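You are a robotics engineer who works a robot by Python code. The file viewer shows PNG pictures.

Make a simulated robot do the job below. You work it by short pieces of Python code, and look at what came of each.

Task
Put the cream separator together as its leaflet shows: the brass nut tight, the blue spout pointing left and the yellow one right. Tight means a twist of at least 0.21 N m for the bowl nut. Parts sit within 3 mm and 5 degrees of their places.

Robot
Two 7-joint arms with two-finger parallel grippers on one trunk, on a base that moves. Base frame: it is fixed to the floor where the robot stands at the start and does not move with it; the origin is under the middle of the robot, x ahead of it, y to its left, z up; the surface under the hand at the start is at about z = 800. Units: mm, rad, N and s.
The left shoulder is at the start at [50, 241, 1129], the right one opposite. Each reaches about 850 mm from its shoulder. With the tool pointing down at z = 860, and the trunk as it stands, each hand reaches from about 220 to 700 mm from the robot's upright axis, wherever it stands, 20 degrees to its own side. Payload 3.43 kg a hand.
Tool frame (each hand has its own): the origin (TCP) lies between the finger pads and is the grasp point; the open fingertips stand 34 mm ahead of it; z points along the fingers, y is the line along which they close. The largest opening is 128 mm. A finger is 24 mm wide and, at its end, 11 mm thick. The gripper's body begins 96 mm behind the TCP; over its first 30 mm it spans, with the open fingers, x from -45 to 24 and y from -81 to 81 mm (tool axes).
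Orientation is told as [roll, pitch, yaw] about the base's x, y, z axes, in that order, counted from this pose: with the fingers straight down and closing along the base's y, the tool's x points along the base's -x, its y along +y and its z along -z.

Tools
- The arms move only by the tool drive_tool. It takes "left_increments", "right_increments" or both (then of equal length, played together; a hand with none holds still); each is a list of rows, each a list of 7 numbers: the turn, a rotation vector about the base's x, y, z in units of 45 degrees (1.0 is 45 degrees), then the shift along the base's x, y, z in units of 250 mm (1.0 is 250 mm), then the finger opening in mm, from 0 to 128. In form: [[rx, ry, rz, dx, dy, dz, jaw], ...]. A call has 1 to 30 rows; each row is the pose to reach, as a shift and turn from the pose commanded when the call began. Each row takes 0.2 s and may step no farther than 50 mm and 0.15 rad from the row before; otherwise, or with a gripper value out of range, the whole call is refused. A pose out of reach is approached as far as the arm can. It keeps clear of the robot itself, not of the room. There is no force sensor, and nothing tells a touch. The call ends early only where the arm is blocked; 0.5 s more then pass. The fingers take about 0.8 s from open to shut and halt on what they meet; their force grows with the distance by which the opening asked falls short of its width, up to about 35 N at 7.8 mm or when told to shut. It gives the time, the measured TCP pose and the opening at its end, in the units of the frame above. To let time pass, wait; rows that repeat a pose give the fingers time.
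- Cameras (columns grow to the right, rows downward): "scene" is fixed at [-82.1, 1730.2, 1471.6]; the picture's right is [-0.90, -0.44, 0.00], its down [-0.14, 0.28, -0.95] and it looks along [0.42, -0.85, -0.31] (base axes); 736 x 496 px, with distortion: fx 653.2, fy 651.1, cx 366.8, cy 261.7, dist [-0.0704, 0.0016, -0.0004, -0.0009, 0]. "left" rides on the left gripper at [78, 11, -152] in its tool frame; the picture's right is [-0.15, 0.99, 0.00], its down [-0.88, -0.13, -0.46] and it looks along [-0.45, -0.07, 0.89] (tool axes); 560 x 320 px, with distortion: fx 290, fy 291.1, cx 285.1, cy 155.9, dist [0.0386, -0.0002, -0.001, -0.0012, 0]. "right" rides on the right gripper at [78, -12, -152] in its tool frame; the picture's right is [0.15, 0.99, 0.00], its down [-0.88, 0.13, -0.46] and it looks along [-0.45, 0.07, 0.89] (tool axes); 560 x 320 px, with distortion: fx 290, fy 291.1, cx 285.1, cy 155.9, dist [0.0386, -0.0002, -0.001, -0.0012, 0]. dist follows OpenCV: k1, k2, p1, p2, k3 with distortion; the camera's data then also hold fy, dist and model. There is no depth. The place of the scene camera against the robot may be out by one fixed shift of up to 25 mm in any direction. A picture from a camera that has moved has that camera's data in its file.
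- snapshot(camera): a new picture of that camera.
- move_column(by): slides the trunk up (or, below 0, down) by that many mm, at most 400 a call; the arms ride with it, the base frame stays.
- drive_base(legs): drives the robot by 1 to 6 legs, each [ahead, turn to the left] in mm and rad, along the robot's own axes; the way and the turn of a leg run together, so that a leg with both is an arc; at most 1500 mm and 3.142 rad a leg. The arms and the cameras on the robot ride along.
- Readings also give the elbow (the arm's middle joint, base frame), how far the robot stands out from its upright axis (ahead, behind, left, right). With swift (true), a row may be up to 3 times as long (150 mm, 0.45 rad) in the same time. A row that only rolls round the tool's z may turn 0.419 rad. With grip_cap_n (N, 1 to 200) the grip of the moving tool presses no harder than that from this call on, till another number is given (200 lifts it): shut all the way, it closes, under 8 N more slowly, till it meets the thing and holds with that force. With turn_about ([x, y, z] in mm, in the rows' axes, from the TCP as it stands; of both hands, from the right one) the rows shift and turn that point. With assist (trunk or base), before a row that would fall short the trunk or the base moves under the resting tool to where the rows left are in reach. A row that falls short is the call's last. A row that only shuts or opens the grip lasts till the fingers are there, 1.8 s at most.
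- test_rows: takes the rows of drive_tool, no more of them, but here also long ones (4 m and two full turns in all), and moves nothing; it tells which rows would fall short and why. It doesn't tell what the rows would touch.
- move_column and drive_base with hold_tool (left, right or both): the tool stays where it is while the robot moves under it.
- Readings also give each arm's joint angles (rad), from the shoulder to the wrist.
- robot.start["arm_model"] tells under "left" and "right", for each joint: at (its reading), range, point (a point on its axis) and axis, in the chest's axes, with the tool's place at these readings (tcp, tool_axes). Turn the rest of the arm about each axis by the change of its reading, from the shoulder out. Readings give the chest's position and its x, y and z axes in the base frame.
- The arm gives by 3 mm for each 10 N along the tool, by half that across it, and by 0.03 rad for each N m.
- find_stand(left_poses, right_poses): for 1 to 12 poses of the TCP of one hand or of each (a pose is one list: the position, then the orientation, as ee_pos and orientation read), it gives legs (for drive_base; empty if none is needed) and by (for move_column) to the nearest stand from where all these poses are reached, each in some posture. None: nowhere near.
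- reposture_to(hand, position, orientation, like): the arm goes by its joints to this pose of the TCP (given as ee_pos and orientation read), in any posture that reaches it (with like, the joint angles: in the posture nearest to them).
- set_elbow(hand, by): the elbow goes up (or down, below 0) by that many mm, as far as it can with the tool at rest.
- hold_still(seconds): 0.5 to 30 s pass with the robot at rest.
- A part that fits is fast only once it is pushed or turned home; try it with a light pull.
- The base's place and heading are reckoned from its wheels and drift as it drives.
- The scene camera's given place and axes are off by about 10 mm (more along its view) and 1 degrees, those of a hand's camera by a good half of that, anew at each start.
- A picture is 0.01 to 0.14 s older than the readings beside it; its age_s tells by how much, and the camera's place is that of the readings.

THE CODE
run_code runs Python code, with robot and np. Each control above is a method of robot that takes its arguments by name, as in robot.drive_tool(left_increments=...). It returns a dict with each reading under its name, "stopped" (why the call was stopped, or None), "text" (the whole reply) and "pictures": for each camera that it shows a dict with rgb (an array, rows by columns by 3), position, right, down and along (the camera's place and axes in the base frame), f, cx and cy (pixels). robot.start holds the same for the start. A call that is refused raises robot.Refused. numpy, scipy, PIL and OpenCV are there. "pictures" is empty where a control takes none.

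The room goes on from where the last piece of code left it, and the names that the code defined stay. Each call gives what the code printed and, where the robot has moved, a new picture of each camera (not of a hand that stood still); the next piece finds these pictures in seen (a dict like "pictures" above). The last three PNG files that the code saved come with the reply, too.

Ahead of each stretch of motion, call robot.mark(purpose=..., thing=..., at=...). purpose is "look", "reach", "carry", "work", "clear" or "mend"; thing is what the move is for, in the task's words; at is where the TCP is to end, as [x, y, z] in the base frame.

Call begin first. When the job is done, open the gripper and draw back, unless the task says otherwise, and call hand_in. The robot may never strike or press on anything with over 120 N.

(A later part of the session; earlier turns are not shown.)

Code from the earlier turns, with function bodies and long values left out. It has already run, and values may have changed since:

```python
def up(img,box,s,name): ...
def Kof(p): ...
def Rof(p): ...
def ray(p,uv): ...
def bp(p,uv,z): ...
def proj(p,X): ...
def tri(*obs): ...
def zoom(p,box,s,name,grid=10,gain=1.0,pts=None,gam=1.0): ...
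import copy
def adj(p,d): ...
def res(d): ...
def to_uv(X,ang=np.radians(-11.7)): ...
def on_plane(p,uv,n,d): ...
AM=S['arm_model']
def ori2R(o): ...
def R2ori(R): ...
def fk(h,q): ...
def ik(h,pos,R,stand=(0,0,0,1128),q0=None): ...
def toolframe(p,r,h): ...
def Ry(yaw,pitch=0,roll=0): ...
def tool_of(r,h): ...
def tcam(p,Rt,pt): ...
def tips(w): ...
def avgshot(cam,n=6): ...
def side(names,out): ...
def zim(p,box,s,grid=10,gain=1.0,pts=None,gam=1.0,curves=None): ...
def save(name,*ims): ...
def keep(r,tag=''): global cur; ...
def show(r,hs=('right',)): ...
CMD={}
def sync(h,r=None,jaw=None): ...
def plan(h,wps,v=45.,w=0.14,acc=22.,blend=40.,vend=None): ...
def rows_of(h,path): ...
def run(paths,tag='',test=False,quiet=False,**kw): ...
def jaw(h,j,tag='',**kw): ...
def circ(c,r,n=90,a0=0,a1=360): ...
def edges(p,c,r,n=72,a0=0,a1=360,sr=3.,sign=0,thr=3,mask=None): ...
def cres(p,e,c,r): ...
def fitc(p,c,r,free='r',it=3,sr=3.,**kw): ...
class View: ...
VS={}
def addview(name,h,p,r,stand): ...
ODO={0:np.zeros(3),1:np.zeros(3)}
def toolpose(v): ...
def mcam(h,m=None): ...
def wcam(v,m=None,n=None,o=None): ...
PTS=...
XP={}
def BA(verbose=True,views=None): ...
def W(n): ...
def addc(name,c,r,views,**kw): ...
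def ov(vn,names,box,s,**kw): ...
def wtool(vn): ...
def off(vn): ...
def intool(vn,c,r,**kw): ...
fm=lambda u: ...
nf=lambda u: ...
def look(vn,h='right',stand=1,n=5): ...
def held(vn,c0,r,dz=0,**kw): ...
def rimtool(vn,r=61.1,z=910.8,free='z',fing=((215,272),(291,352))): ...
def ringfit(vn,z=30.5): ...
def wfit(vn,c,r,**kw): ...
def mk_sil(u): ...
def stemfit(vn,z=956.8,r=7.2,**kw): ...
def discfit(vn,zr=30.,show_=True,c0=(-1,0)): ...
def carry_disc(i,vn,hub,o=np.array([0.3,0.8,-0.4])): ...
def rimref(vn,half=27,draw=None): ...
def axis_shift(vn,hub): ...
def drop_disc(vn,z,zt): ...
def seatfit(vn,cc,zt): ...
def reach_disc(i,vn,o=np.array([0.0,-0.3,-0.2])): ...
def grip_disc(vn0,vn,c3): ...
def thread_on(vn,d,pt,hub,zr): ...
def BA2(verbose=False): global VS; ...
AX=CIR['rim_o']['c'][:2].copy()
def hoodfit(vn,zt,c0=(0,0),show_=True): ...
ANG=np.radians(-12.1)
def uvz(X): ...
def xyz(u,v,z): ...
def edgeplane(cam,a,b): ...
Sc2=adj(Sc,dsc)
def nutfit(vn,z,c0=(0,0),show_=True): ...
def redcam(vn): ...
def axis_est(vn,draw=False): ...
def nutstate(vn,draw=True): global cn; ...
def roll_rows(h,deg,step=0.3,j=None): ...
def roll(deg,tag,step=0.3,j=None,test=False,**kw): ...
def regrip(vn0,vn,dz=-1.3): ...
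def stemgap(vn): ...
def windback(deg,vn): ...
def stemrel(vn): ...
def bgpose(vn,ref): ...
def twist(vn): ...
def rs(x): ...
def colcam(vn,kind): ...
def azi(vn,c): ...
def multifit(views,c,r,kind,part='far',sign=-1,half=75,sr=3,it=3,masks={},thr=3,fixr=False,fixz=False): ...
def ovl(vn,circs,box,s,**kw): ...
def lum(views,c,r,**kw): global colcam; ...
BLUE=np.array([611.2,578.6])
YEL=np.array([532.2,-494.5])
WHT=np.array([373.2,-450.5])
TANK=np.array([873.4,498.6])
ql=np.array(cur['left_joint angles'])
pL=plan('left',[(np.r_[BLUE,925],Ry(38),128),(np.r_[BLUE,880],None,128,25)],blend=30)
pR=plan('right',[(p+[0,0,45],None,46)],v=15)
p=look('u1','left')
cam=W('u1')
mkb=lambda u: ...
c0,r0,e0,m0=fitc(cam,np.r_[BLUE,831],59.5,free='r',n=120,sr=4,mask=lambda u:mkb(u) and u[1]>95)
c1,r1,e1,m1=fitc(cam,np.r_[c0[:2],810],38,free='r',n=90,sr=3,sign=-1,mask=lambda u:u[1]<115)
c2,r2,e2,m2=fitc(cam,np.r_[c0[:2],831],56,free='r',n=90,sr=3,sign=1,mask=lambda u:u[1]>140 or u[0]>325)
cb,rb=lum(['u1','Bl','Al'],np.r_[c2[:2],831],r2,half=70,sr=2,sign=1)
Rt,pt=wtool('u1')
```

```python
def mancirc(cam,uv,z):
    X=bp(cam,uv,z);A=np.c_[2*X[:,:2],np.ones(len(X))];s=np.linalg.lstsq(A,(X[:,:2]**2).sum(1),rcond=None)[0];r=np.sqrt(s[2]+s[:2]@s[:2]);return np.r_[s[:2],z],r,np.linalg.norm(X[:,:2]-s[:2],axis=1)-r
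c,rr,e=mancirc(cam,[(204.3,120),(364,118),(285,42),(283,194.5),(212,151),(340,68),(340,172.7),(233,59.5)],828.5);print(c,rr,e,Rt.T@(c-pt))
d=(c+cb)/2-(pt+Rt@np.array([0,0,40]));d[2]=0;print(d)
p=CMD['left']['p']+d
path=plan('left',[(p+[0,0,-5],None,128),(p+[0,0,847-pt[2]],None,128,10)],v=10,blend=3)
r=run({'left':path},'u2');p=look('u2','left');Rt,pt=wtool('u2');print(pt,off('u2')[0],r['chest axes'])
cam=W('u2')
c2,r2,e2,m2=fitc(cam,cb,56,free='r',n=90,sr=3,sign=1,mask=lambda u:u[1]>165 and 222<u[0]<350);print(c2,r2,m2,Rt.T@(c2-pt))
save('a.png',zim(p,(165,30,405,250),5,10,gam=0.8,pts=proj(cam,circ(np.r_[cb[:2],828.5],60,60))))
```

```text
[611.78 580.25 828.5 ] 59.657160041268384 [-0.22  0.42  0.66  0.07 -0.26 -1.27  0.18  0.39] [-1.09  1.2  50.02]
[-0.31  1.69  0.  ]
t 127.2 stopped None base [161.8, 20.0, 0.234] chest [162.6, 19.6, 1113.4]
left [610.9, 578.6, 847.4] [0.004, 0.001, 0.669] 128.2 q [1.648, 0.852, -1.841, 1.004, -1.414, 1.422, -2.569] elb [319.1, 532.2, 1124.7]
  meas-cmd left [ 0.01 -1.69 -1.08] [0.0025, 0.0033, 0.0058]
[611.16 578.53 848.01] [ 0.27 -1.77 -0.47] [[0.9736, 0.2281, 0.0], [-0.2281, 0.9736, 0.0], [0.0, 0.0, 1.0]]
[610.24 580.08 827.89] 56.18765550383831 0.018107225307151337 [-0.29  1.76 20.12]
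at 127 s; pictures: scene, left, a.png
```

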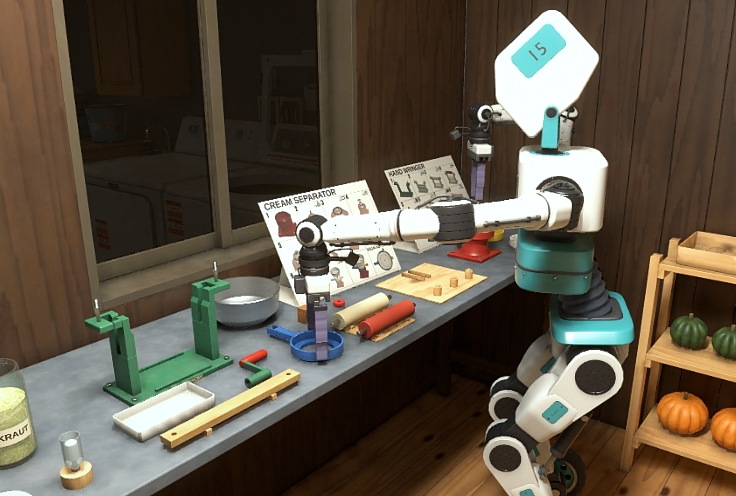

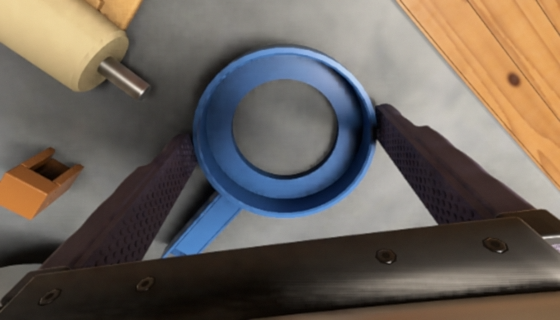

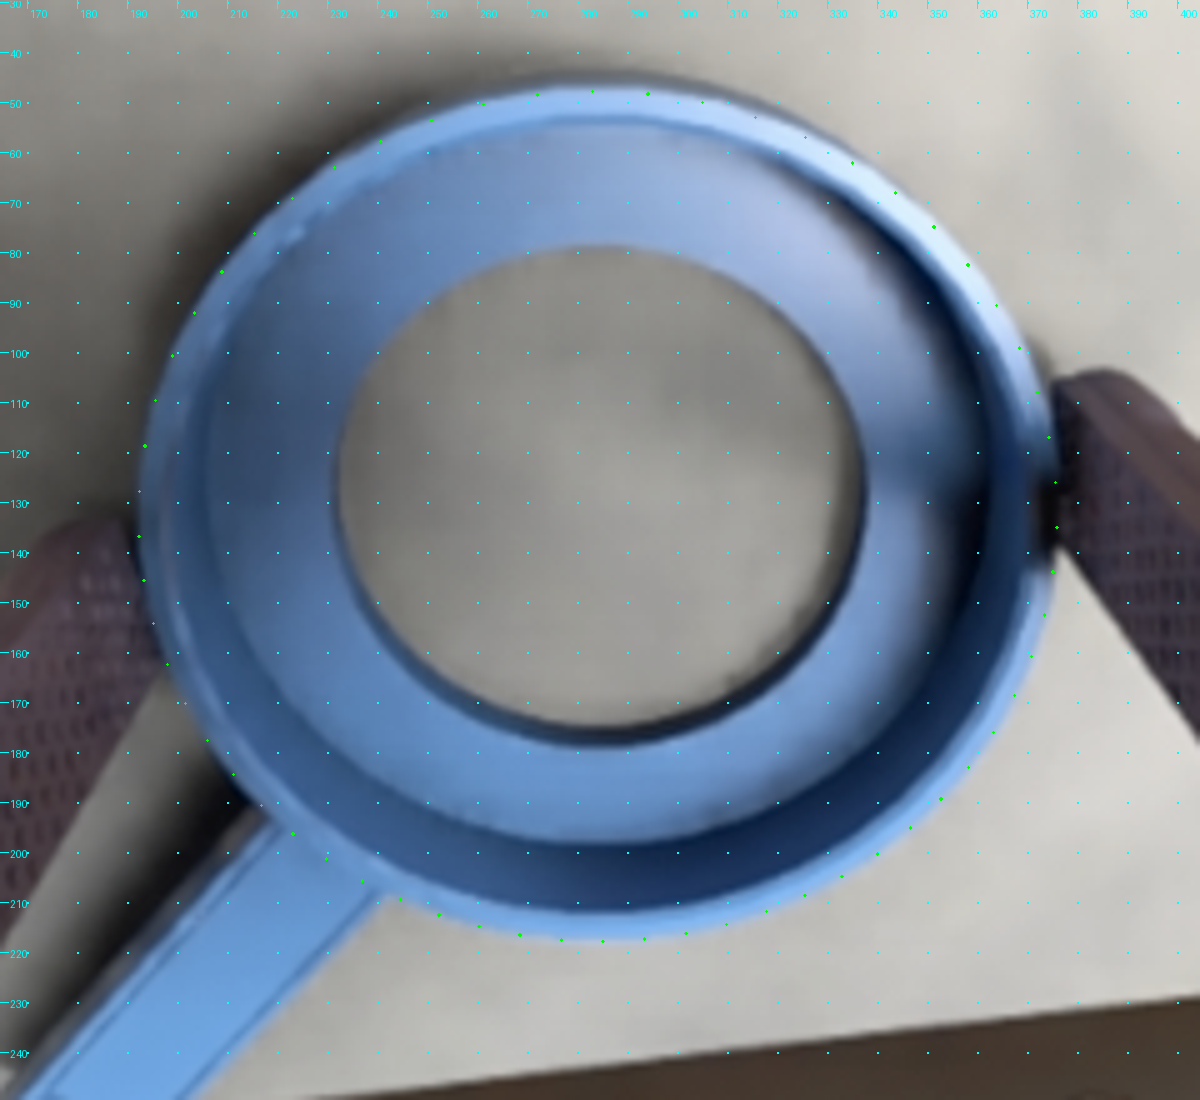

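```python
r=jaw('left',0,'u3',grip_cap_n=28);look('u3','left')
def dishfit(vn,z,c0=(0,0),r=56.1):
    c,rr,e,m=intool(vn,(c0[0],c0[1],z),r,free='r',n=120,sr=3,sign=1,mask=lambda u:u[1]>165 and 222<u[0]<350);print(vn,'inner rim in tool',c,round(rr,2),round(m,2),len(e));return c
Rt,pt=wtool('u3');zb=pt[2]-827.9;cbt=dishfit('u3',zb)
cam=mcam('left');cam['rgb']=VS['u3'].p['rgb']
save('a.png',zim(VS['u3'].p,(150,170,280,270),9,10,gam=0.8),zim(VS['u1'].p,(160,160,270,255),7,10,gam=0.8))
```

```text
t 128.2 stopped None base [161.8, 20.0, 0.234] chest [162.6, 19.6, 1113.4]
left [610.7, 578.8, 847.4] [0.004, 0.001, 0.669] 120.1 q [1.648, 0.852, -1.841, 1.005, -1.414, 1.422, -2.569] elb [319.4, 528.3, 1125.2]
  meas-cmd left [-0.19 -1.49 -1.08] [0.0025, 0.0033, 0.0058]
u3 inner rim in tool [-0.31  0.01 20.12] 56.18 0.1 36
at 128 s; pictures: scene, left, a.png
```

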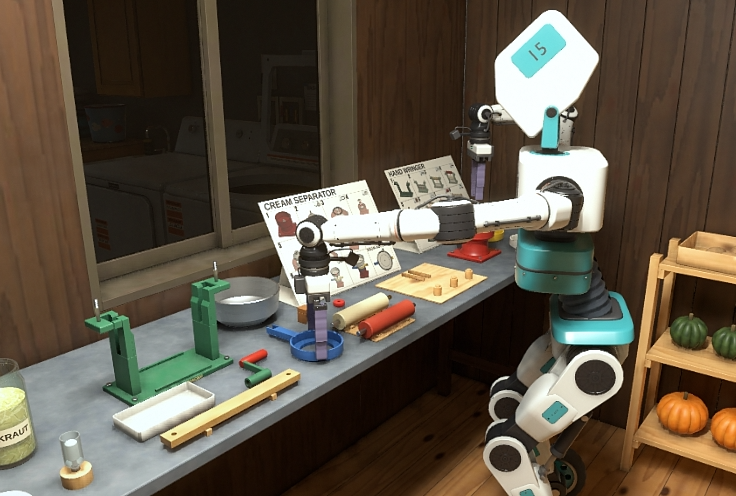

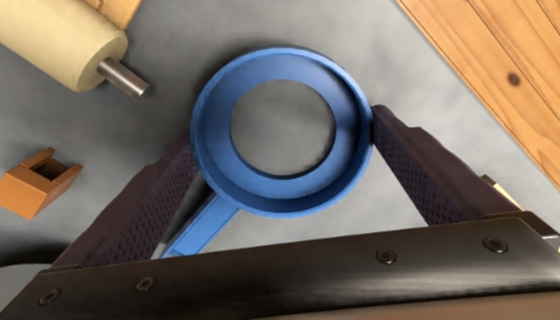

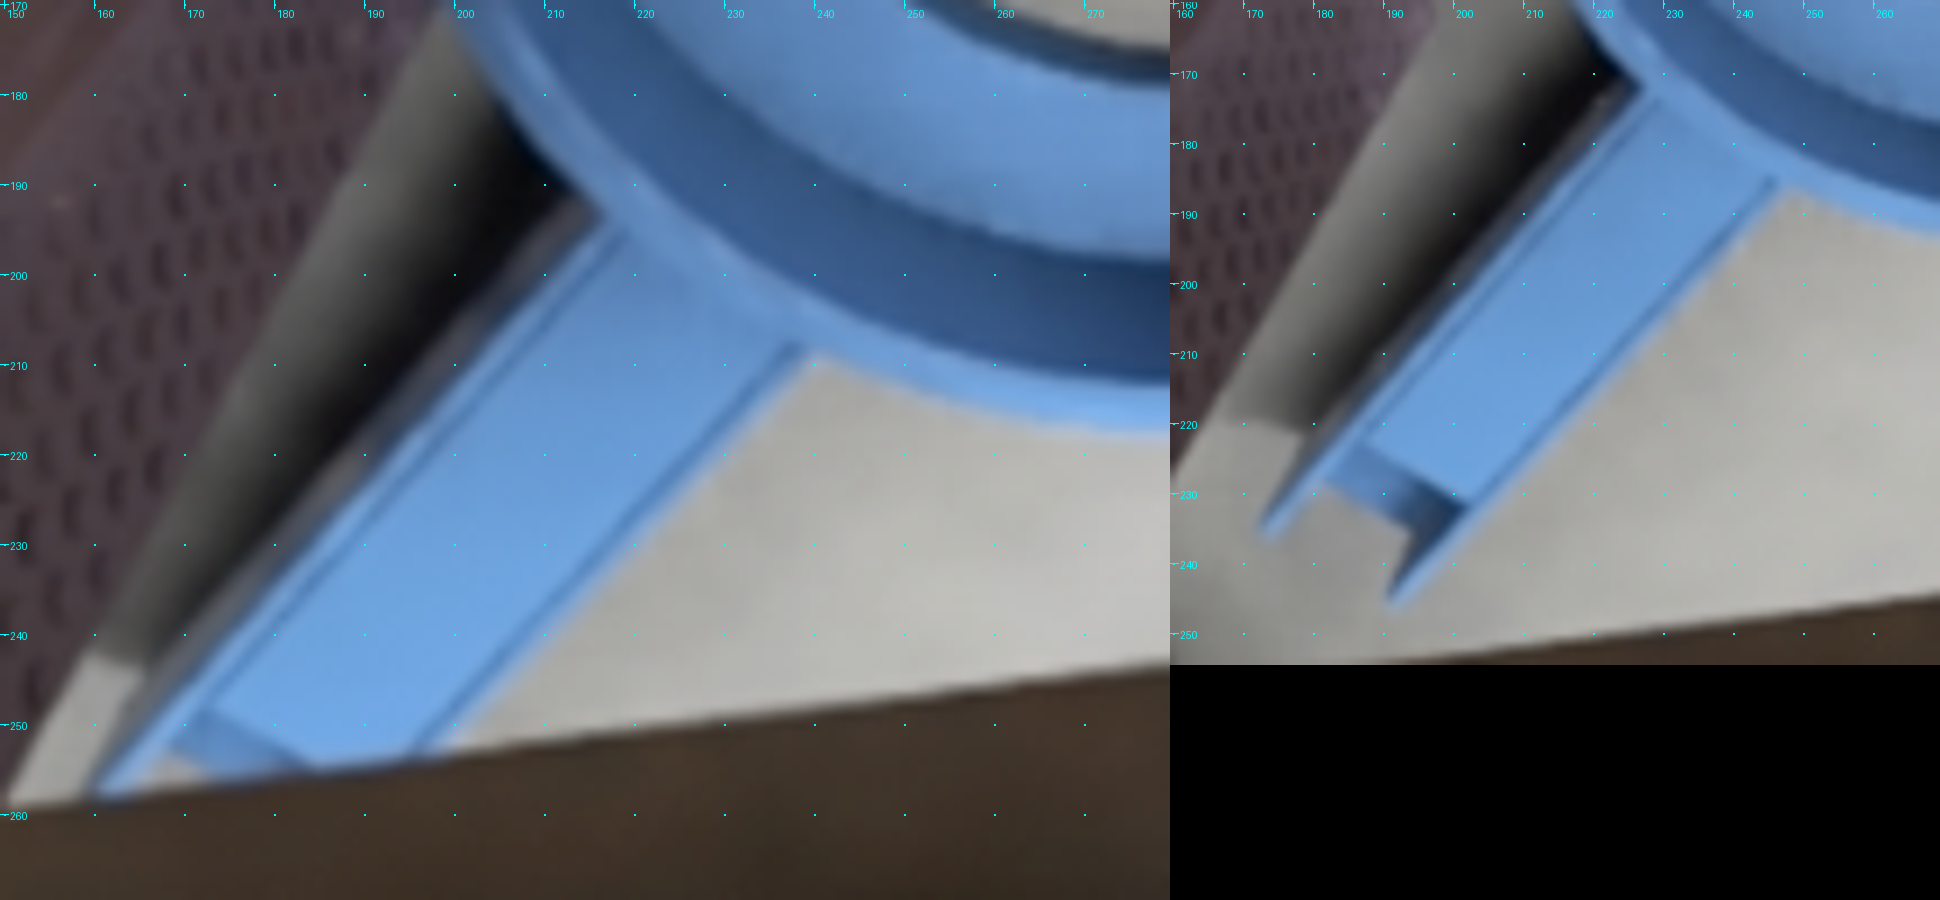

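```python
print(CMD)
print(ODO)
print(list(VS.keys()))
s=robot.snapshot(camera='scene'); print(s.keys())
from PIL import Image
Image.fromarray(s['pictures']['scene']['rgb']).resize((1472,992)).save('sc.png')
s=robot.snapshot(camera='left'); Image.fromarray(s['pictures']['left']['rgb']).resize((1120,640)).save('l.png')
print(s['text'])
```

```text
{'stopped': None, 'text': "t: 128.2\nleft_ee_pos: [610.7, 578.8, 847.4]\nleft_orientation: [0.004, 0.001, 0.669]\nleft_gripper_width: 120.1\nleft_joint angles: [1.648, 0.852, -1.841, 1.005, -1.414, 1.422, -2.569]\nleft_elbow: [319.4, 528.3, 1125.2]\nright_ee_pos: [510.2, -275.9, 1027.4]\nright_orientation: [0.004, 0.003, -2.602]\nright_gripper_width: 46.8\nright_joint angles: [0.421, 2.002, -0.037, 2.265, -1.012, 1.614, 0.297]\nright_elbow: [297.9, -483.7, 1239.2]\nleft joints allow a turn about the tool's z of: [0.349, -5.585]\ntrunk travel left (down, up): [-284.0, 117.0]\nrobot x, y, heading: [161.8, 20.0, 0.234]\nstands out: [615.0, 280.0, 527.0, 597.0]\nchest position: [162.6, 19.6, 1113.4]\nchest axes: [[0.9736, 0.2281, 0.0], [-0.2281, 0.9736, 0.0], [0.0, 0.0, 1.0]]", 't': 128.2, 'left_ee_pos': [610.7, 578.8, 847.4], 'left_orientation': [0.004, 0.001, 0.669], 'left_gripper_width': 120.1, 'left_joint angles': [1.648, 0.852, -1.841, 1.005, -1.414, 1.422, -2.569], 'left_elbow': [319.4, 528.3, 1125.2], 'right_ee_pos': [510.2, -275.9, 1027.4], 'right_orientation': [0.004, 0.003, -2.602], 'right_gripper_width': 46.8, 'right_joint angles': [0.421, 2.002, -0.037, 2.265, -1.012, 1.614, 0.297], 'right_elbow': [297.9, -483.7, 1239.2], "left joints allow a turn about the tool's z of": [0.349, -5.585], 'trunk travel left (down, up)': [-284.0, 117.0], 'robot x, y, heading': [161.8, 20.0, 0.234], 'stands out': [615.0, 280.0, 527.0, 597.0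], 'chest position': [162.6, 19.6, 1113.4], 'chest axes': [[0.9736, 0.2281, 0.0], [-0.2281, 0.9736, 0.0], [0.0, 0.0, 1.0]], 'pictures': {}, 'cmd': {'left': {'p': array([610.89, 580.29, 848.48]), 'R': array([[-0.79, -0.62,  0.  ],
       [-0.62,  0.79,  0.  ],
       [-0.  ,  0.  , -1.  ]]), 'j': 0}, 'right': {'p': array([ 510.98, -275.69, 1028.6 ]), 'R': array([[ 0.86,  0.52,  0.  ],
       [ 0.52, -0.86, -0.  ],
       [ 0.  ,  0.  , -1.  ]]), 'j': 46.0}}} 'dict' object has no attribute '__name__'
{'left': {'p': array([610.89, 580.29, 848.48]), 'R': array([[-0.79, -0.62,  0.  ],
       [-0.62,  0.79,  0.  ],
       [-0.  ,  0.  , -1.  ]]), 'j': 0}, 'right': {'p': array([ 510.98, -275.69, 1028.6 ]), 'R': array([[ 0.86,  0.52,  0.  ],
       [ 0.52, -0.86, -0.  ],
       [ 0.  ,  0.  , -1.  ]]), 'j': 46.0}}
{0: array([1.81, 1.21, 0.  ]), 1: array([-0., -0., -0.])}
['0r', '0l', 'Ar', 'Al', 'Br', 'Bl', 'Cr', 'Dr', 'Er', 'Fr', 'Gr', 'Hr', 'Ir', 'Jr', 'Kr', 'Lr', 'Mr', 'Nr', 'Or', 'Pr', 'Qr', 'Rr', 'Sr', 'Tr', 'Ur', 'Vr', 'Wr', 'Xr', 'Yr', 'Zr', 'a1', 'a2', 'a3', 'a4', 'b1', 'b2', 'b3', 'b4', 'b5', 'n1', 'n2', 'n3', 'n4', 'n5', 'n6', 'n7', 'n8', 'n9', 'n11', 'n12', 'n13', 'n14', 'n15', 'n16', 'n17', 'n18', 'n19', 'n20', 'n21', 'n22', 'n23', 'n24', 'n25', 'u1', 'u2', 'u3']
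dict_keys(['stopped', 'text', 'taken', 'pictures'])
taken
at 128 s; pictures: sc.png, l.png
```

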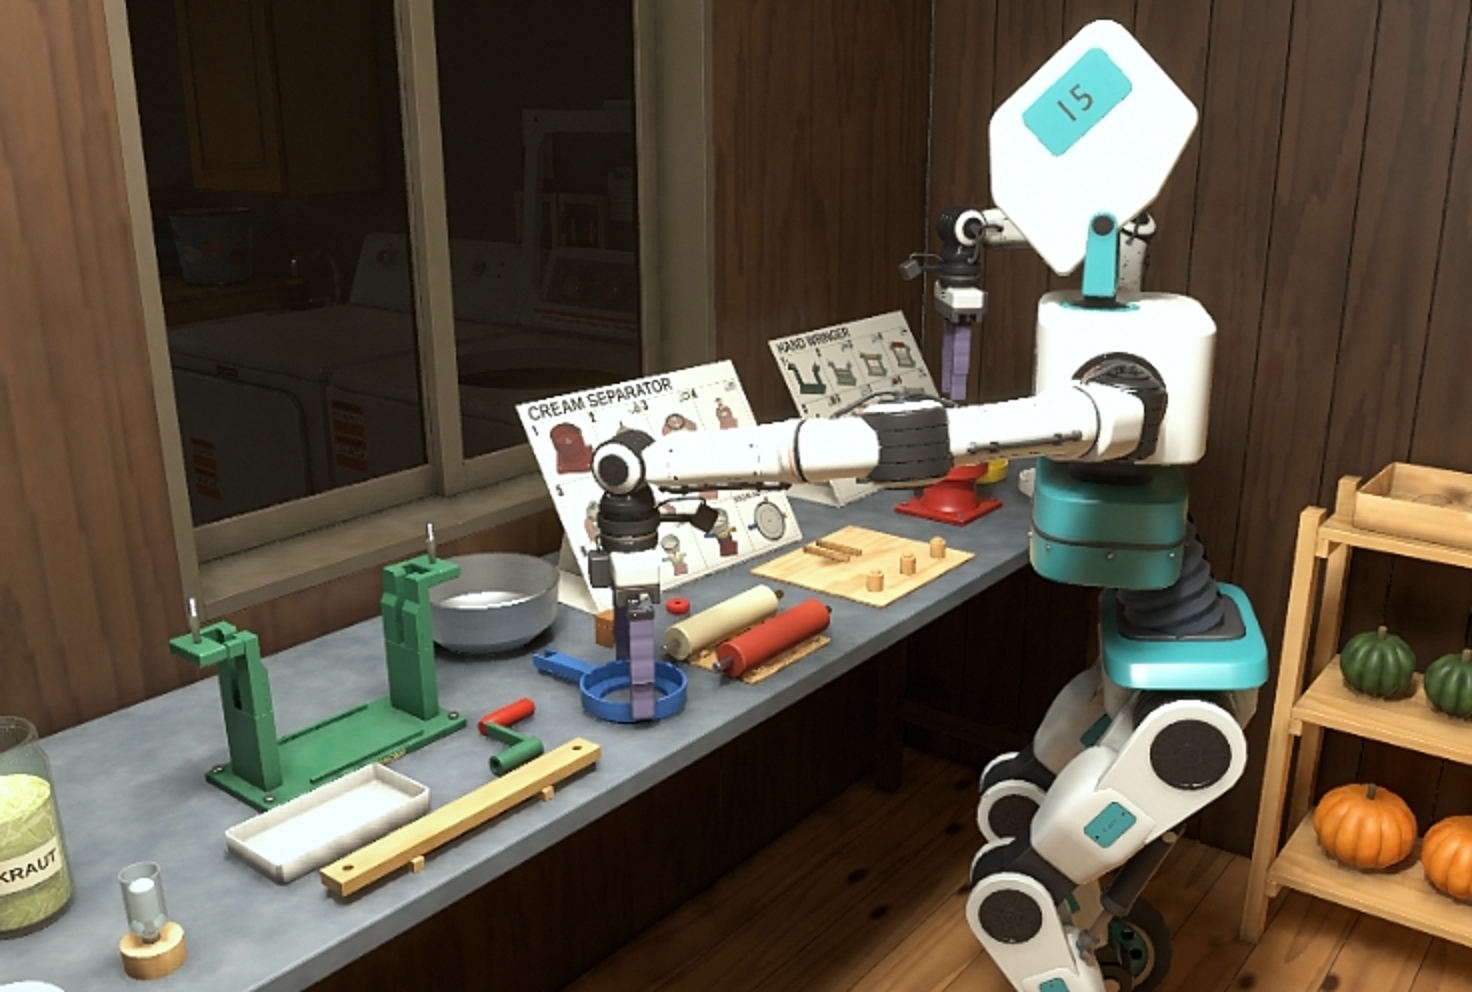

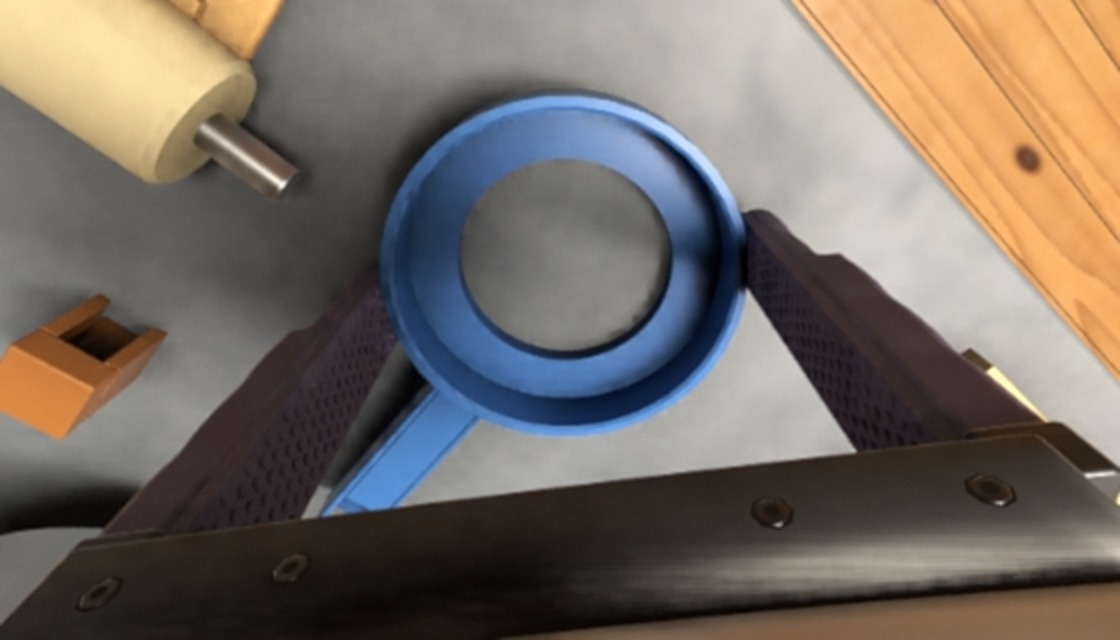

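```python
save('a.png',zim(VS['u1'].p,(150,150,300,270),6),)
save('b.png',zim(VS['u3'].p,(150,170,300,270),7),)
for vn in ['u1','u2','u3']: print(vn,wtool(vn)[1],R2ori(wtool(vn)[0]))
```

```text
u1 [611.75 578.56 878.52] [0.   0.   0.67]
u2 [611.16 578.53 848.01] [0.   0.   0.67]
u3 [610.98 578.69 848.02] [0.   0.   0.67]
at 128 s; pictures: a.png, b.png
```

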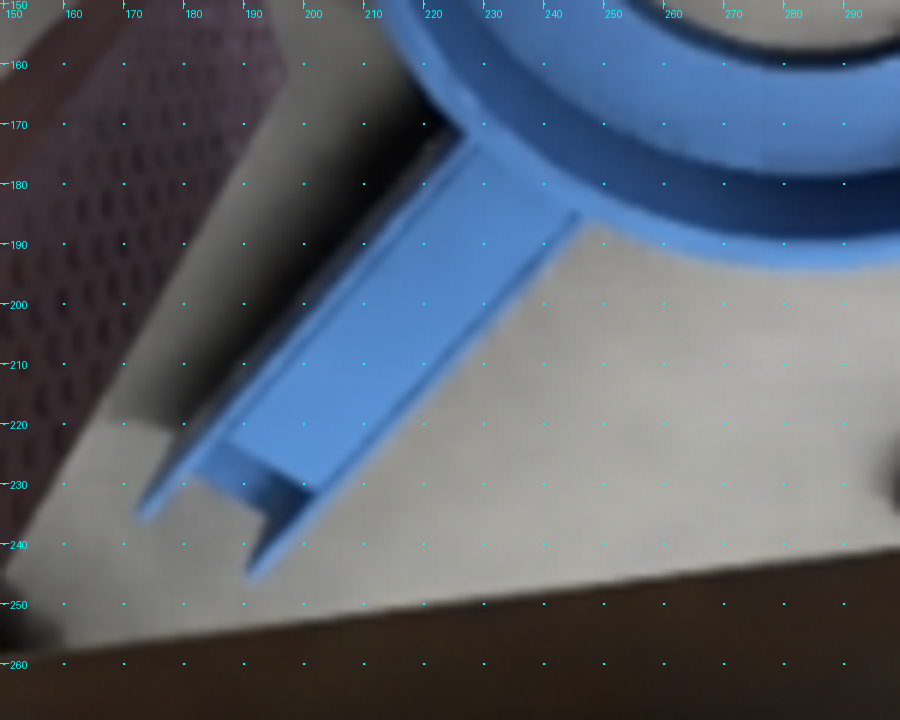

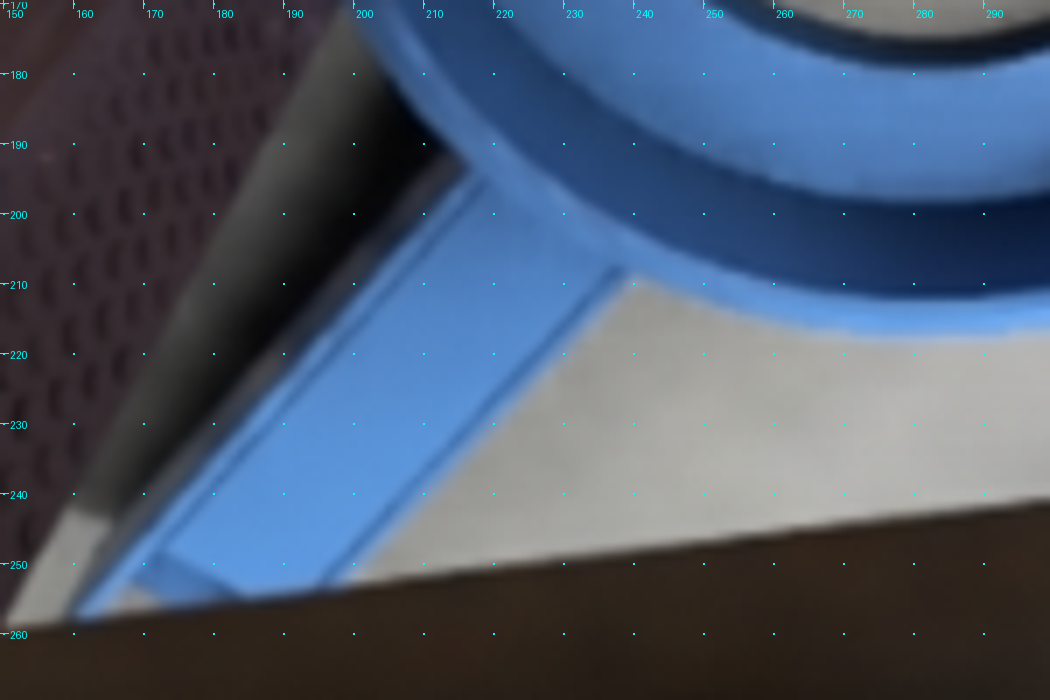

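```python
cam=mcam('left')
for z in [20,24,28,32]:
    a=bp(cam,[(216.5,194.5),(160.5,257),(239.5,209),(199,253)],z)
    d1=a[1]-a[0];d2=a[3]-a[2]
    d=(d1/np.linalg.norm(d1)+d2/np.linalg.norm(d2))/2;nrm=np.array([-d[1],d[0],0])
    print(z,np.round(a[:,:2],1).tolist(),np.degrees(np.arctan2(d1[1],d1[0])),np.degrees(np.arctan2(d2[1],d2[0])),'offs',(a-[cbt[0],cbt[1],0])@nrm)
for z in [827.9,824,820]:
    a=bp(W('u1'),[(227,172.3),(173,235.5),(247.3,186),(191.5,245.5)],z)
    d1=a[1]-a[0];d2=a[3]-a[2];m=(a[1]+a[3])/2-wtool('u3')[1]
    print(z,np.degrees(np.arctan2(d1[1],d1[0])),np.degrees(np.arctan2(d2[1],d2[0])),np.degrees(np.arctan2(m[1],m[0])),np.linalg.norm(m[:2]))
print(np.degrees(R2ori(wtool('u3')[0])), cbt, BLUE)
```

```text
20 [[-32.5, -52.9], [-83.8, -112.4], [-47.6, -39.4], [-84.8, -81.0]] -130.75496052058074 -131.78854121144977 offs [ 10.72  11.42  -9.57 -10.07]
24 [[-35.0, -54.4], [-87.5, -115.3], [-50.5, -40.6], [-88.5, -83.1]] -130.75496052058077 -131.78854121144977 offs [  9.85  10.57 -10.9  -11.42]
28 [[-37.5, -56.0], [-91.1, -118.2], [-53.3, -41.8], [-92.2, -85.3]] -130.75496052058074 -131.78854121144977 offs [  8.97   9.72 -12.23 -12.76]
32 [[-40.0, -57.5], [-94.8, -121.1], [-56.2, -43.1], [-95.8, -87.5]] -130.75496052058074 -131.78854121144977 offs [  8.1    8.86 -13.57 -14.1 ]
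827.9 -10.290623328541953 -11.14756610632194 -10.249107515048461 144.95726431110026
824 -10.290623328541951 -11.147566106321914 -9.895206434807719 148.84711775998684
820 -10.290623328541924 -11.147566106321927 -9.550956769221596 152.84230590813073
[ 0.09  0.1  38.29] [-0.31  0.01 20.12] [611.2 578.6]
at 128 s; pictures: none, as the robot has not moved
```

```python
pl=plan('left',[((611,580,915),Ry(40),0,30),((570,430,1010),Ry(85),0),((530,260,1024),Ry(126.6),0)],blend=[45,80])
print(len(pl)); run({'left':pl},test=True)
for p,R,j in pl:
    yw=np.degrees(R2ori(R)[2]);a=np.radians(yw-48.7);print(np.round(p),round(yw),np.round(p[:2]+150*np.array([np.cos(a),np.sin(a)])))
```

```text
16
16 rows: every row is in reach
[611. 580. 859.] 38 [758. 553.]
[611. 579. 885.] 39 [758. 554.]
[608. 569. 912.] 40 [756. 546.]
[605. 556. 928.] 43 [754. 541.]
[601. 544. 938.] 50 [751. 549.]
[595. 520. 953.] 58 [743. 544.]
[588. 494. 969.] 66 [731. 538.]
[581. 469. 984.] 73 [717. 531.]
[574. 442. 996.] 81 [701. 523.]
[ 567.  414. 1005.] 89 [682. 511.]
[ 559.  384. 1012.] 96 [660. 494.]
[ 552.  352. 1016.] 104 [637. 475.]
[ 544.  321. 1019.] 112 [612. 454.]
[ 537.  289. 1022.] 119 [586. 431.]
[ 532.  267. 1023.] 125 [568. 413.]
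[ 530.  260. 1024.] 127 [561. 407.]
at 128 s; pictures: scene
```

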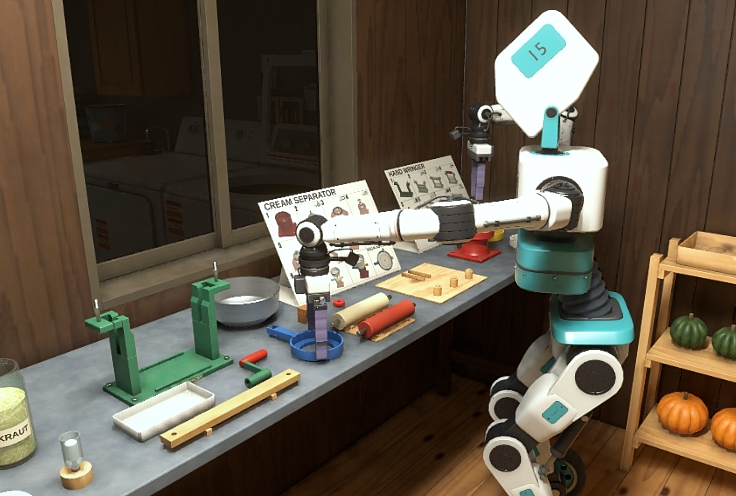

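```python
robot.mark(purpose='carry',thing='blue spout',at=[510,-276,957])
r=run({'left':pl},'blue lift')
look('v1','left');c=dishfit('v1',zb)
save('a.png',zim(VS['v1'].p,(0,0,560,320),2,0))
```

```text
t 131.9 stopped None base [161.8, 20.0, 0.234] chest [162.6, 19.7, 1112.9]
left [531.6, 262.0, 1022.2] [0.002, 0.0, 2.207] 120.1 q [2.154, 0.651, -1.826, 1.834, -1.101, 1.566, -0.042] elb [327.2, 482.4, 1253.9]
  meas-cmd left [ 1.6  2.  -1.8] [-0.0012, 0.0016, -0.0026]
v1 inner rim in tool [-0.99  0.07 20.12] 57.46 0.09 36
at 132 s; pictures: scene, left, a.png
```

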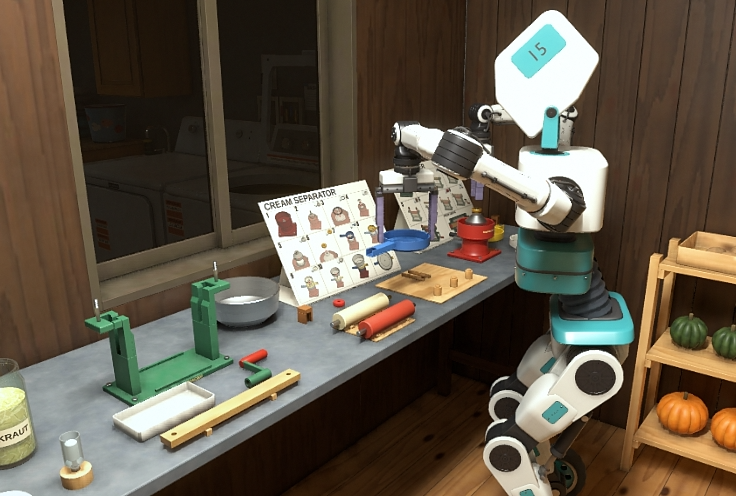

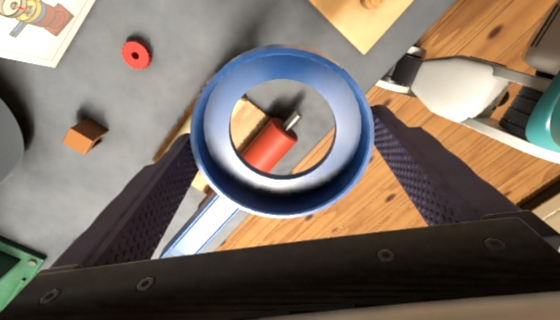

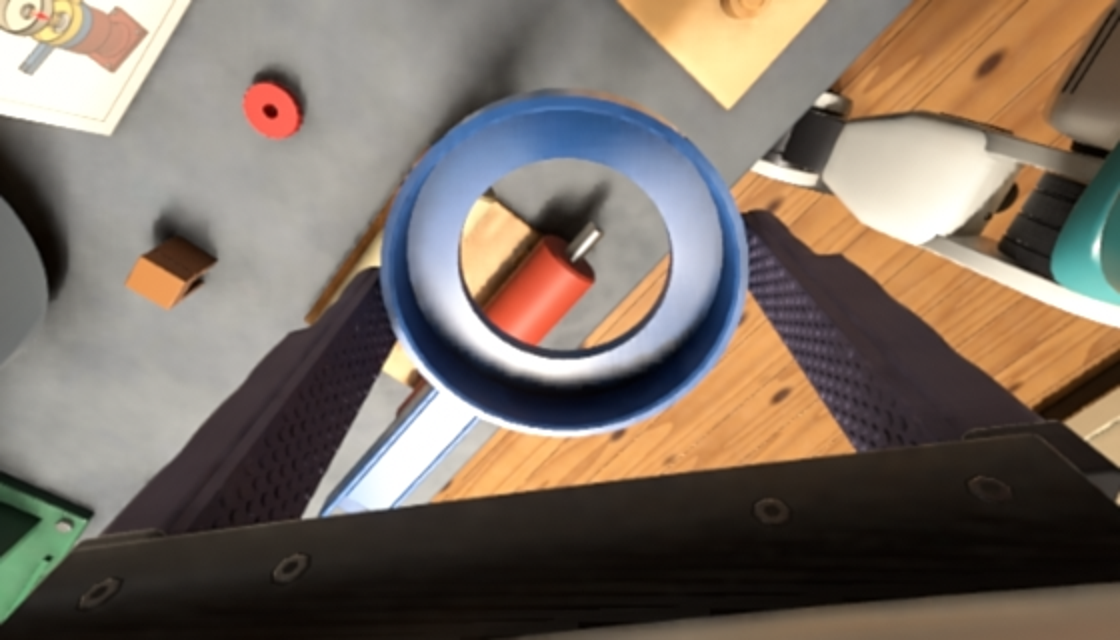

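```python
r=keep(robot.drive_base(legs=[[0,-0.67]]),'turn to B');show(r,('left','right'))
print(r['text'])
```

```text
t 134.4 stopped None base [160.0, 15.3, -0.448] chest [162.2, 19.3, 1112.9]
left [600.1, -24.3, 1021.2] [0.002, -0.002, 1.526] 120.1 q [2.152, 0.653, -1.826, 1.834, -1.103, 1.566, -0.044] elb [583.2, 276.4, 1251.2]
right [247.8, -429.8, 1028.1] [0.005, 0.002, 3.001] 46.8 q [0.415, 2.004, -0.031, 2.264, -1.011, 1.614, 0.298] elb [-50.5, -455.6, 1240.7]
t: 134.4
left_ee_pos: [600.1, -24.3, 1021.2]
left_orientation: [0.002, -0.002, 1.526]
left_gripper_width: 120.1
left_joint angles: [2.152, 0.653, -1.826, 1.834, -1.103, 1.566, -0.044]
left_elbow: [583.2, 276.4, 1251.2]
right_ee_pos: [247.8, -429.8, 1028.1]
right_orientation: [0.005, 0.002, 3.001]
right_gripper_width: 46.8
right_joint angles: [0.415, 2.004, -0.031, 2.264, -1.011, 1.614, 0.298]
right_elbow: [-50.5, -455.6, 1240.7]
trunk travel left (down, up): [-285.0, 116.0]
robot x, y, heading: [160.0, 15.3, -0.448]
stands out: [491.0, 280.0, 479.0, 597.0]
chest position: [162.2, 19.3, 1112.9]
chest axes: [[0.9003, -0.4352, 0.0], [0.4352, 0.9003, 0.0001], [0.0, -0.0001, 1.0]]
at 134 s; pictures: scene, right, left
```

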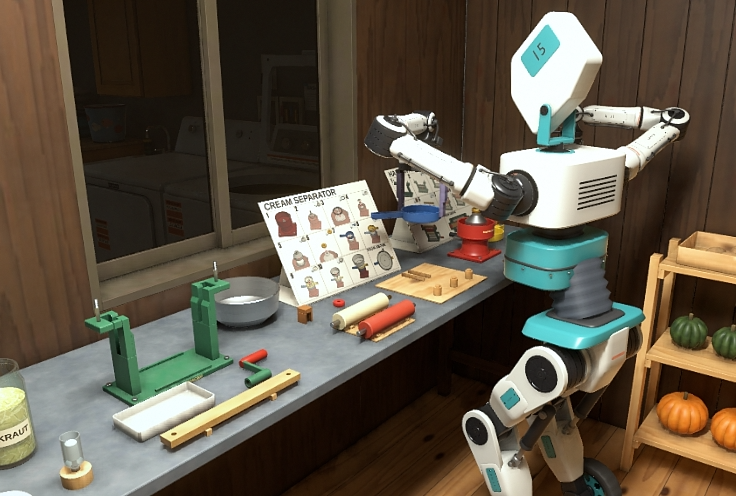

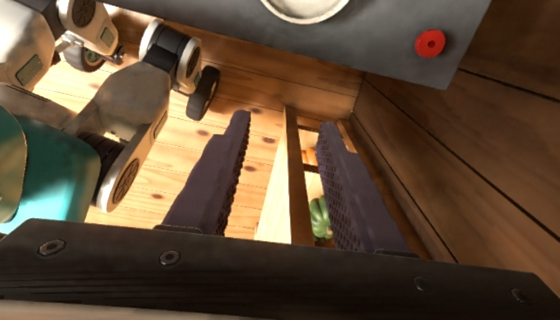

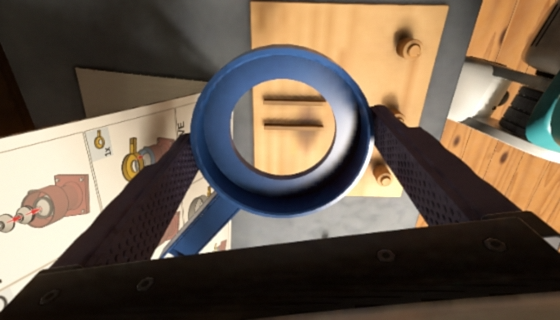

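```python
ODO[2]=np.zeros(3)
sync('left');sync('right')
CMD['left']['j']=0;CMD['right']['j']=46
cur['cmd']=copy.deepcopy(CMD)
look('v2','left',2);look('v2r','right',2)
print(PTS.keys() if hasattr(PTS,'keys') else PTS)
print(XP)
pl=plan('left',[((510,-276,1020),Ry(126.6),0)])
run({'left':pl},test=True)
for z in [1020,957]:
    print(ik('left',(510,-276,z),Ry(126.6),(162.2,19.3,-0.450,1113),np.array(cur['left_joint angles'])))
print(AM['left']['range'])
cam=W('v2');pts=np.vstack([proj(cam,X) for X in XP.values()]) if hasattr(XP,'values') else None
save('a.png',zim(VS['v2'].p,(0,0,560,320),2,0,pts=pts))
```

```text
dict_keys(['board_nr', 'board_nl', 'board_fr', 'board_fl', 'leaf_br', 'screw', 'wr_br', 'stemtop', 'knob', 'leaf_bl', 'screw_fl', 'disc2', 'disc3', 'disc1', 'hoodtop', 'nut', 'screw_nr', 'collar'])
{'board_nr': array([401.98, -63.81, 803.56]), 'board_nl': array([456.77, 189.19, 803.14]), 'board_fr': array([ 620.8 , -111.28,  805.67]), 'board_fl': array([675.89, 142.66, 803.07]), 'leaf_br': array([664.32, -24.79, 805.38]), 'screw': array([ 470.48, -209.5 ,  815.69]), 'wr_br': array([ 676.14, -207.8 ,  801.44]), 'stemtop': array([601.19, 113.13, 882.22]), 'knob': array([697.91, 316.05, 814.86]), 'leaf_bl': array([780.84, 378.17, 806.98]), 'screw_fl': array([ 571.49, -232.13,  814.78]), 'disc2': array([467.98,  54.07, 834.56]), 'disc3': array([485.68, 137.54, 834.09]), 'disc1': array([449.74, -28.69, 834.03]), 'hoodtop': array([570.41, -55.78, 846.84]), 'nut': array([ 828.34, -148.91,  807.8 ]), 'screw_nr': array([ 446.39, -320.71,  817.84]), 'peg': array([ 510.04, -274.84,  896.13]), 'collar': array([ 509.83, -276.55,  879.57])}
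8 rows: every row is in reach
(array([ 2.02, -0.2 , -1.72,  1.05, -1.07,  1.59,  0.74]), np.float64(0.006713210471446181))
(array([ 1.91, -0.18, -1.76,  1.14, -1.16,  1.49,  0.79]), np.float64(0.005200676251842473))
[[-1.15192, 2.96706], [-0.40143, 2.56563], [-2.56563, 2.56563], [0.03491, 2.51327], [-2.86234, 2.86234], [-2.00713, 2.00713], [-3.00197, 3.00197]]
at 134 s; pictures: scene, a.png
```

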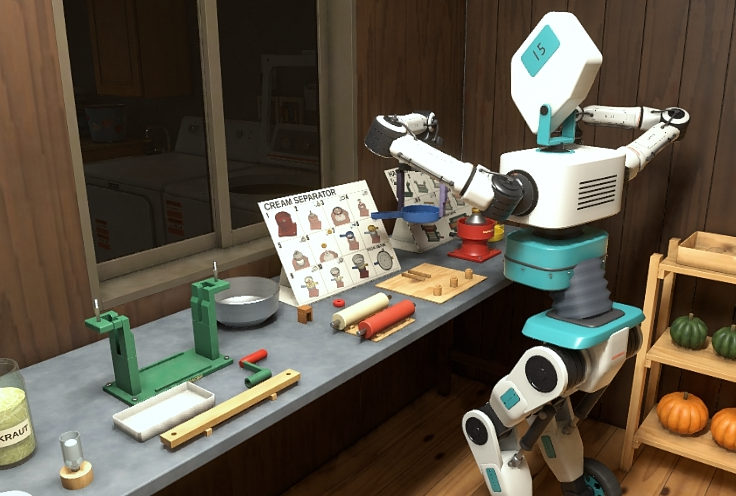

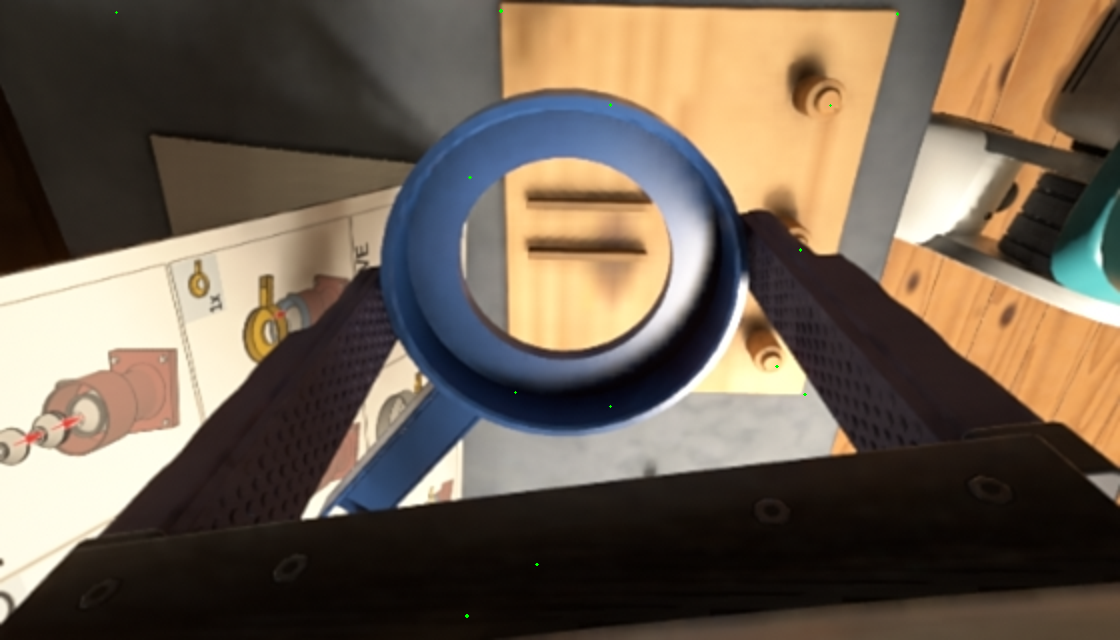

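```python
r=run({'left':pl},'blue hover')
look('v3','left',2)
cam=W('v3')
pts=np.vstack([proj(cam,circ((AX[0],AX[1],914.84),60.85)),proj(cam,circ((AX[0],AX[1],918),36,40)),proj(cam,[AX[0],AX[1],959.8])]+[proj(cam,XP[k]) for k in ['screw','screw_fl','screw_nr']])
save('a.png',zim(VS['v3'].p,(130,0,430,260),4,10,pts=pts,gam=0.7))
```

```text
t 136.4 stopped None base [160.0, 15.4, -0.448] chest [161.3, 20.3, 1113.6]
left [510.7, -278.7, 1019.4] [0.0, 0.001, 2.209] 120.1 q [2.082, -0.22, -1.826, 1.03, -0.958, 1.538, 0.695] elb [511.9, 21.5, 1254.9]
  meas-cmd left [ 0.7 -2.7 -0.6] [-0.0008, -0.0006, -0.0006]
at 136 s; pictures: scene, left, a.png
```

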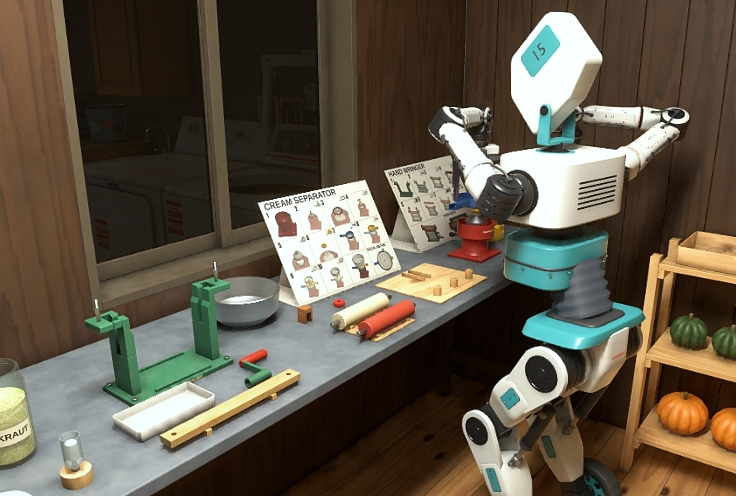

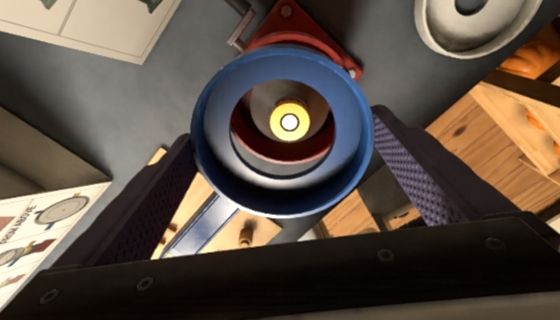

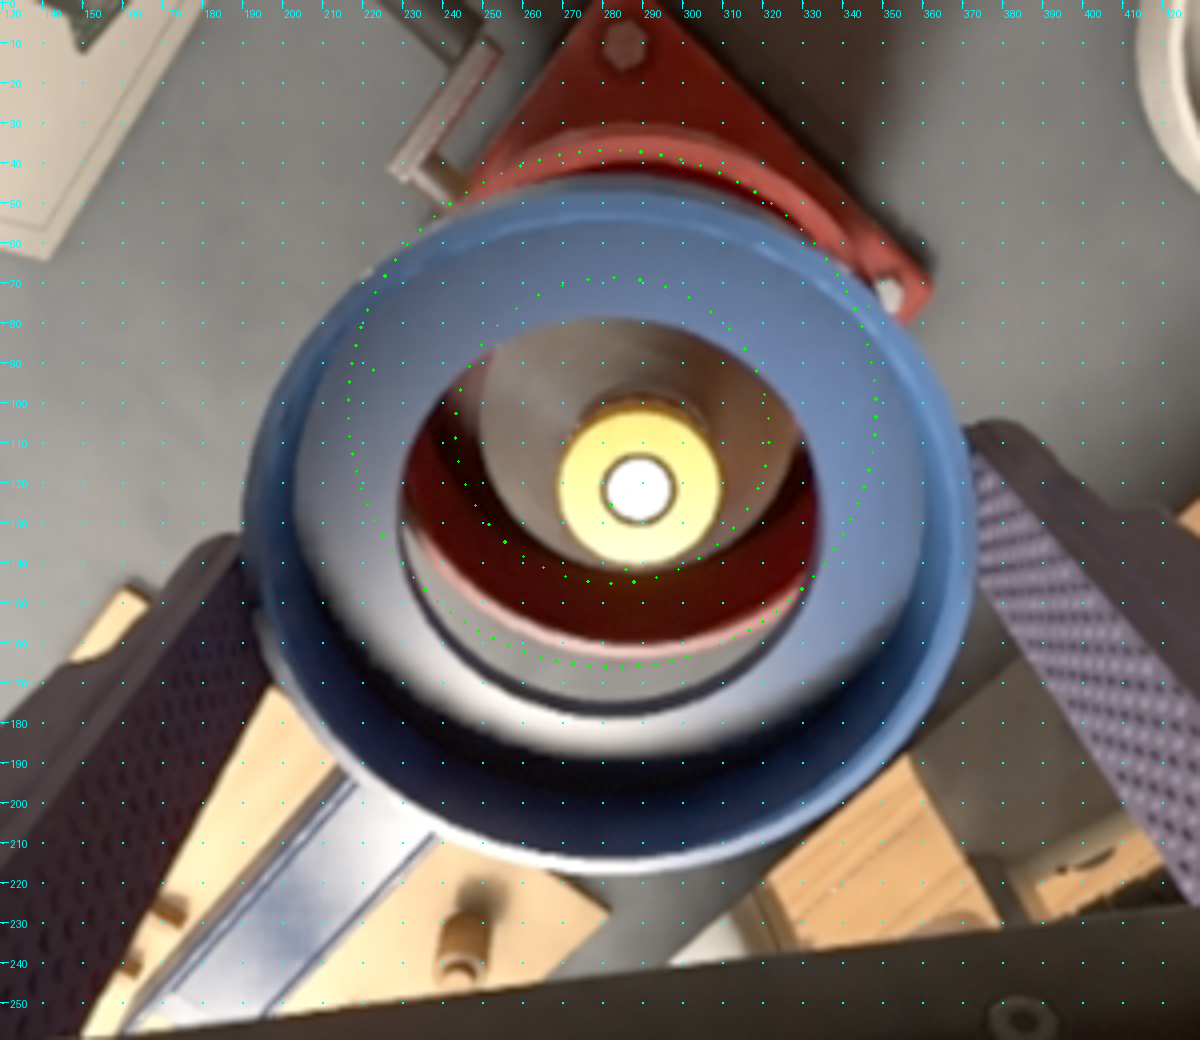

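```python
cam=W('v3')
st=bp(cam,(289.0,121.6),959.8);print('stem',st)
c1,r1,e1,m1=fitc(cam,np.r_[st[:2],959.8],16,free='r',n=80,sr=2,sign=-1);print('nut',c1,r1,m1)
c2,r2,e2,m2=fitc(cam,np.r_[st[:2],914.84],60.85,free='r',n=200,sr=2.5,sign=-1,mask=lambda u:(u[1]>135 and 236<u[0]<325) or (u[1]<62 and 252<u[0]<340));print('rim',c2,r2,m2,len(e2))
c3,r3,e3,m3=fitc(cam,np.r_[st[:2],918],35.95,free='r',n=120,sr=2,sign=-1,thr=2,mask=lambda u:u[1]>108 and (u[0]<272 or u[0]>305));print('skirt',c3,r3,m3,len(e3))
s1=bp(cam,(285.7,11.2),815.5);s2=bp(cam,(351.3,73),815.5);print(s1,s2,np.degrees(np.arctan2(*(s1-s2)[1::-1])),np.linalg.norm(s1-s2))
print('from axis',np.degrees(np.arctan2(*(s1-c2)[1::-1])),np.linalg.norm((s1-c2)[:2]))
print(wtool('v3')[1],off('v3'))
save('a.png',zim(VS['v3'].p,(200,0,380,180),6,10,pts=np.vstack([e1,e2,e3]),gam=0.7))
```

```text
stem [ 506.55 -281.65  959.8 ]
nut [ 506.11 -281.31  959.8 ] 15.628529731225349 0.010407131766979147
rim [ 505.94 -281.13  914.84] 60.835089679187114 0.10816999796997209 89
skirt [ 506.07 -281.74  918.  ] 36.200375961537674 0.008821084773562216 41
[ 543.86 -347.59  815.5 ] [ 442.76 -326.27  815.5 ] -11.907935170973333 103.31938288928164
from axis -60.29404775089404 76.51418081526067
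[ 510.96 -278.56 1020.19] (array([ 0.96, -2.56,  0.19]), array([-0., -0.,  0.]))
at 136 s; pictures: a.png
```

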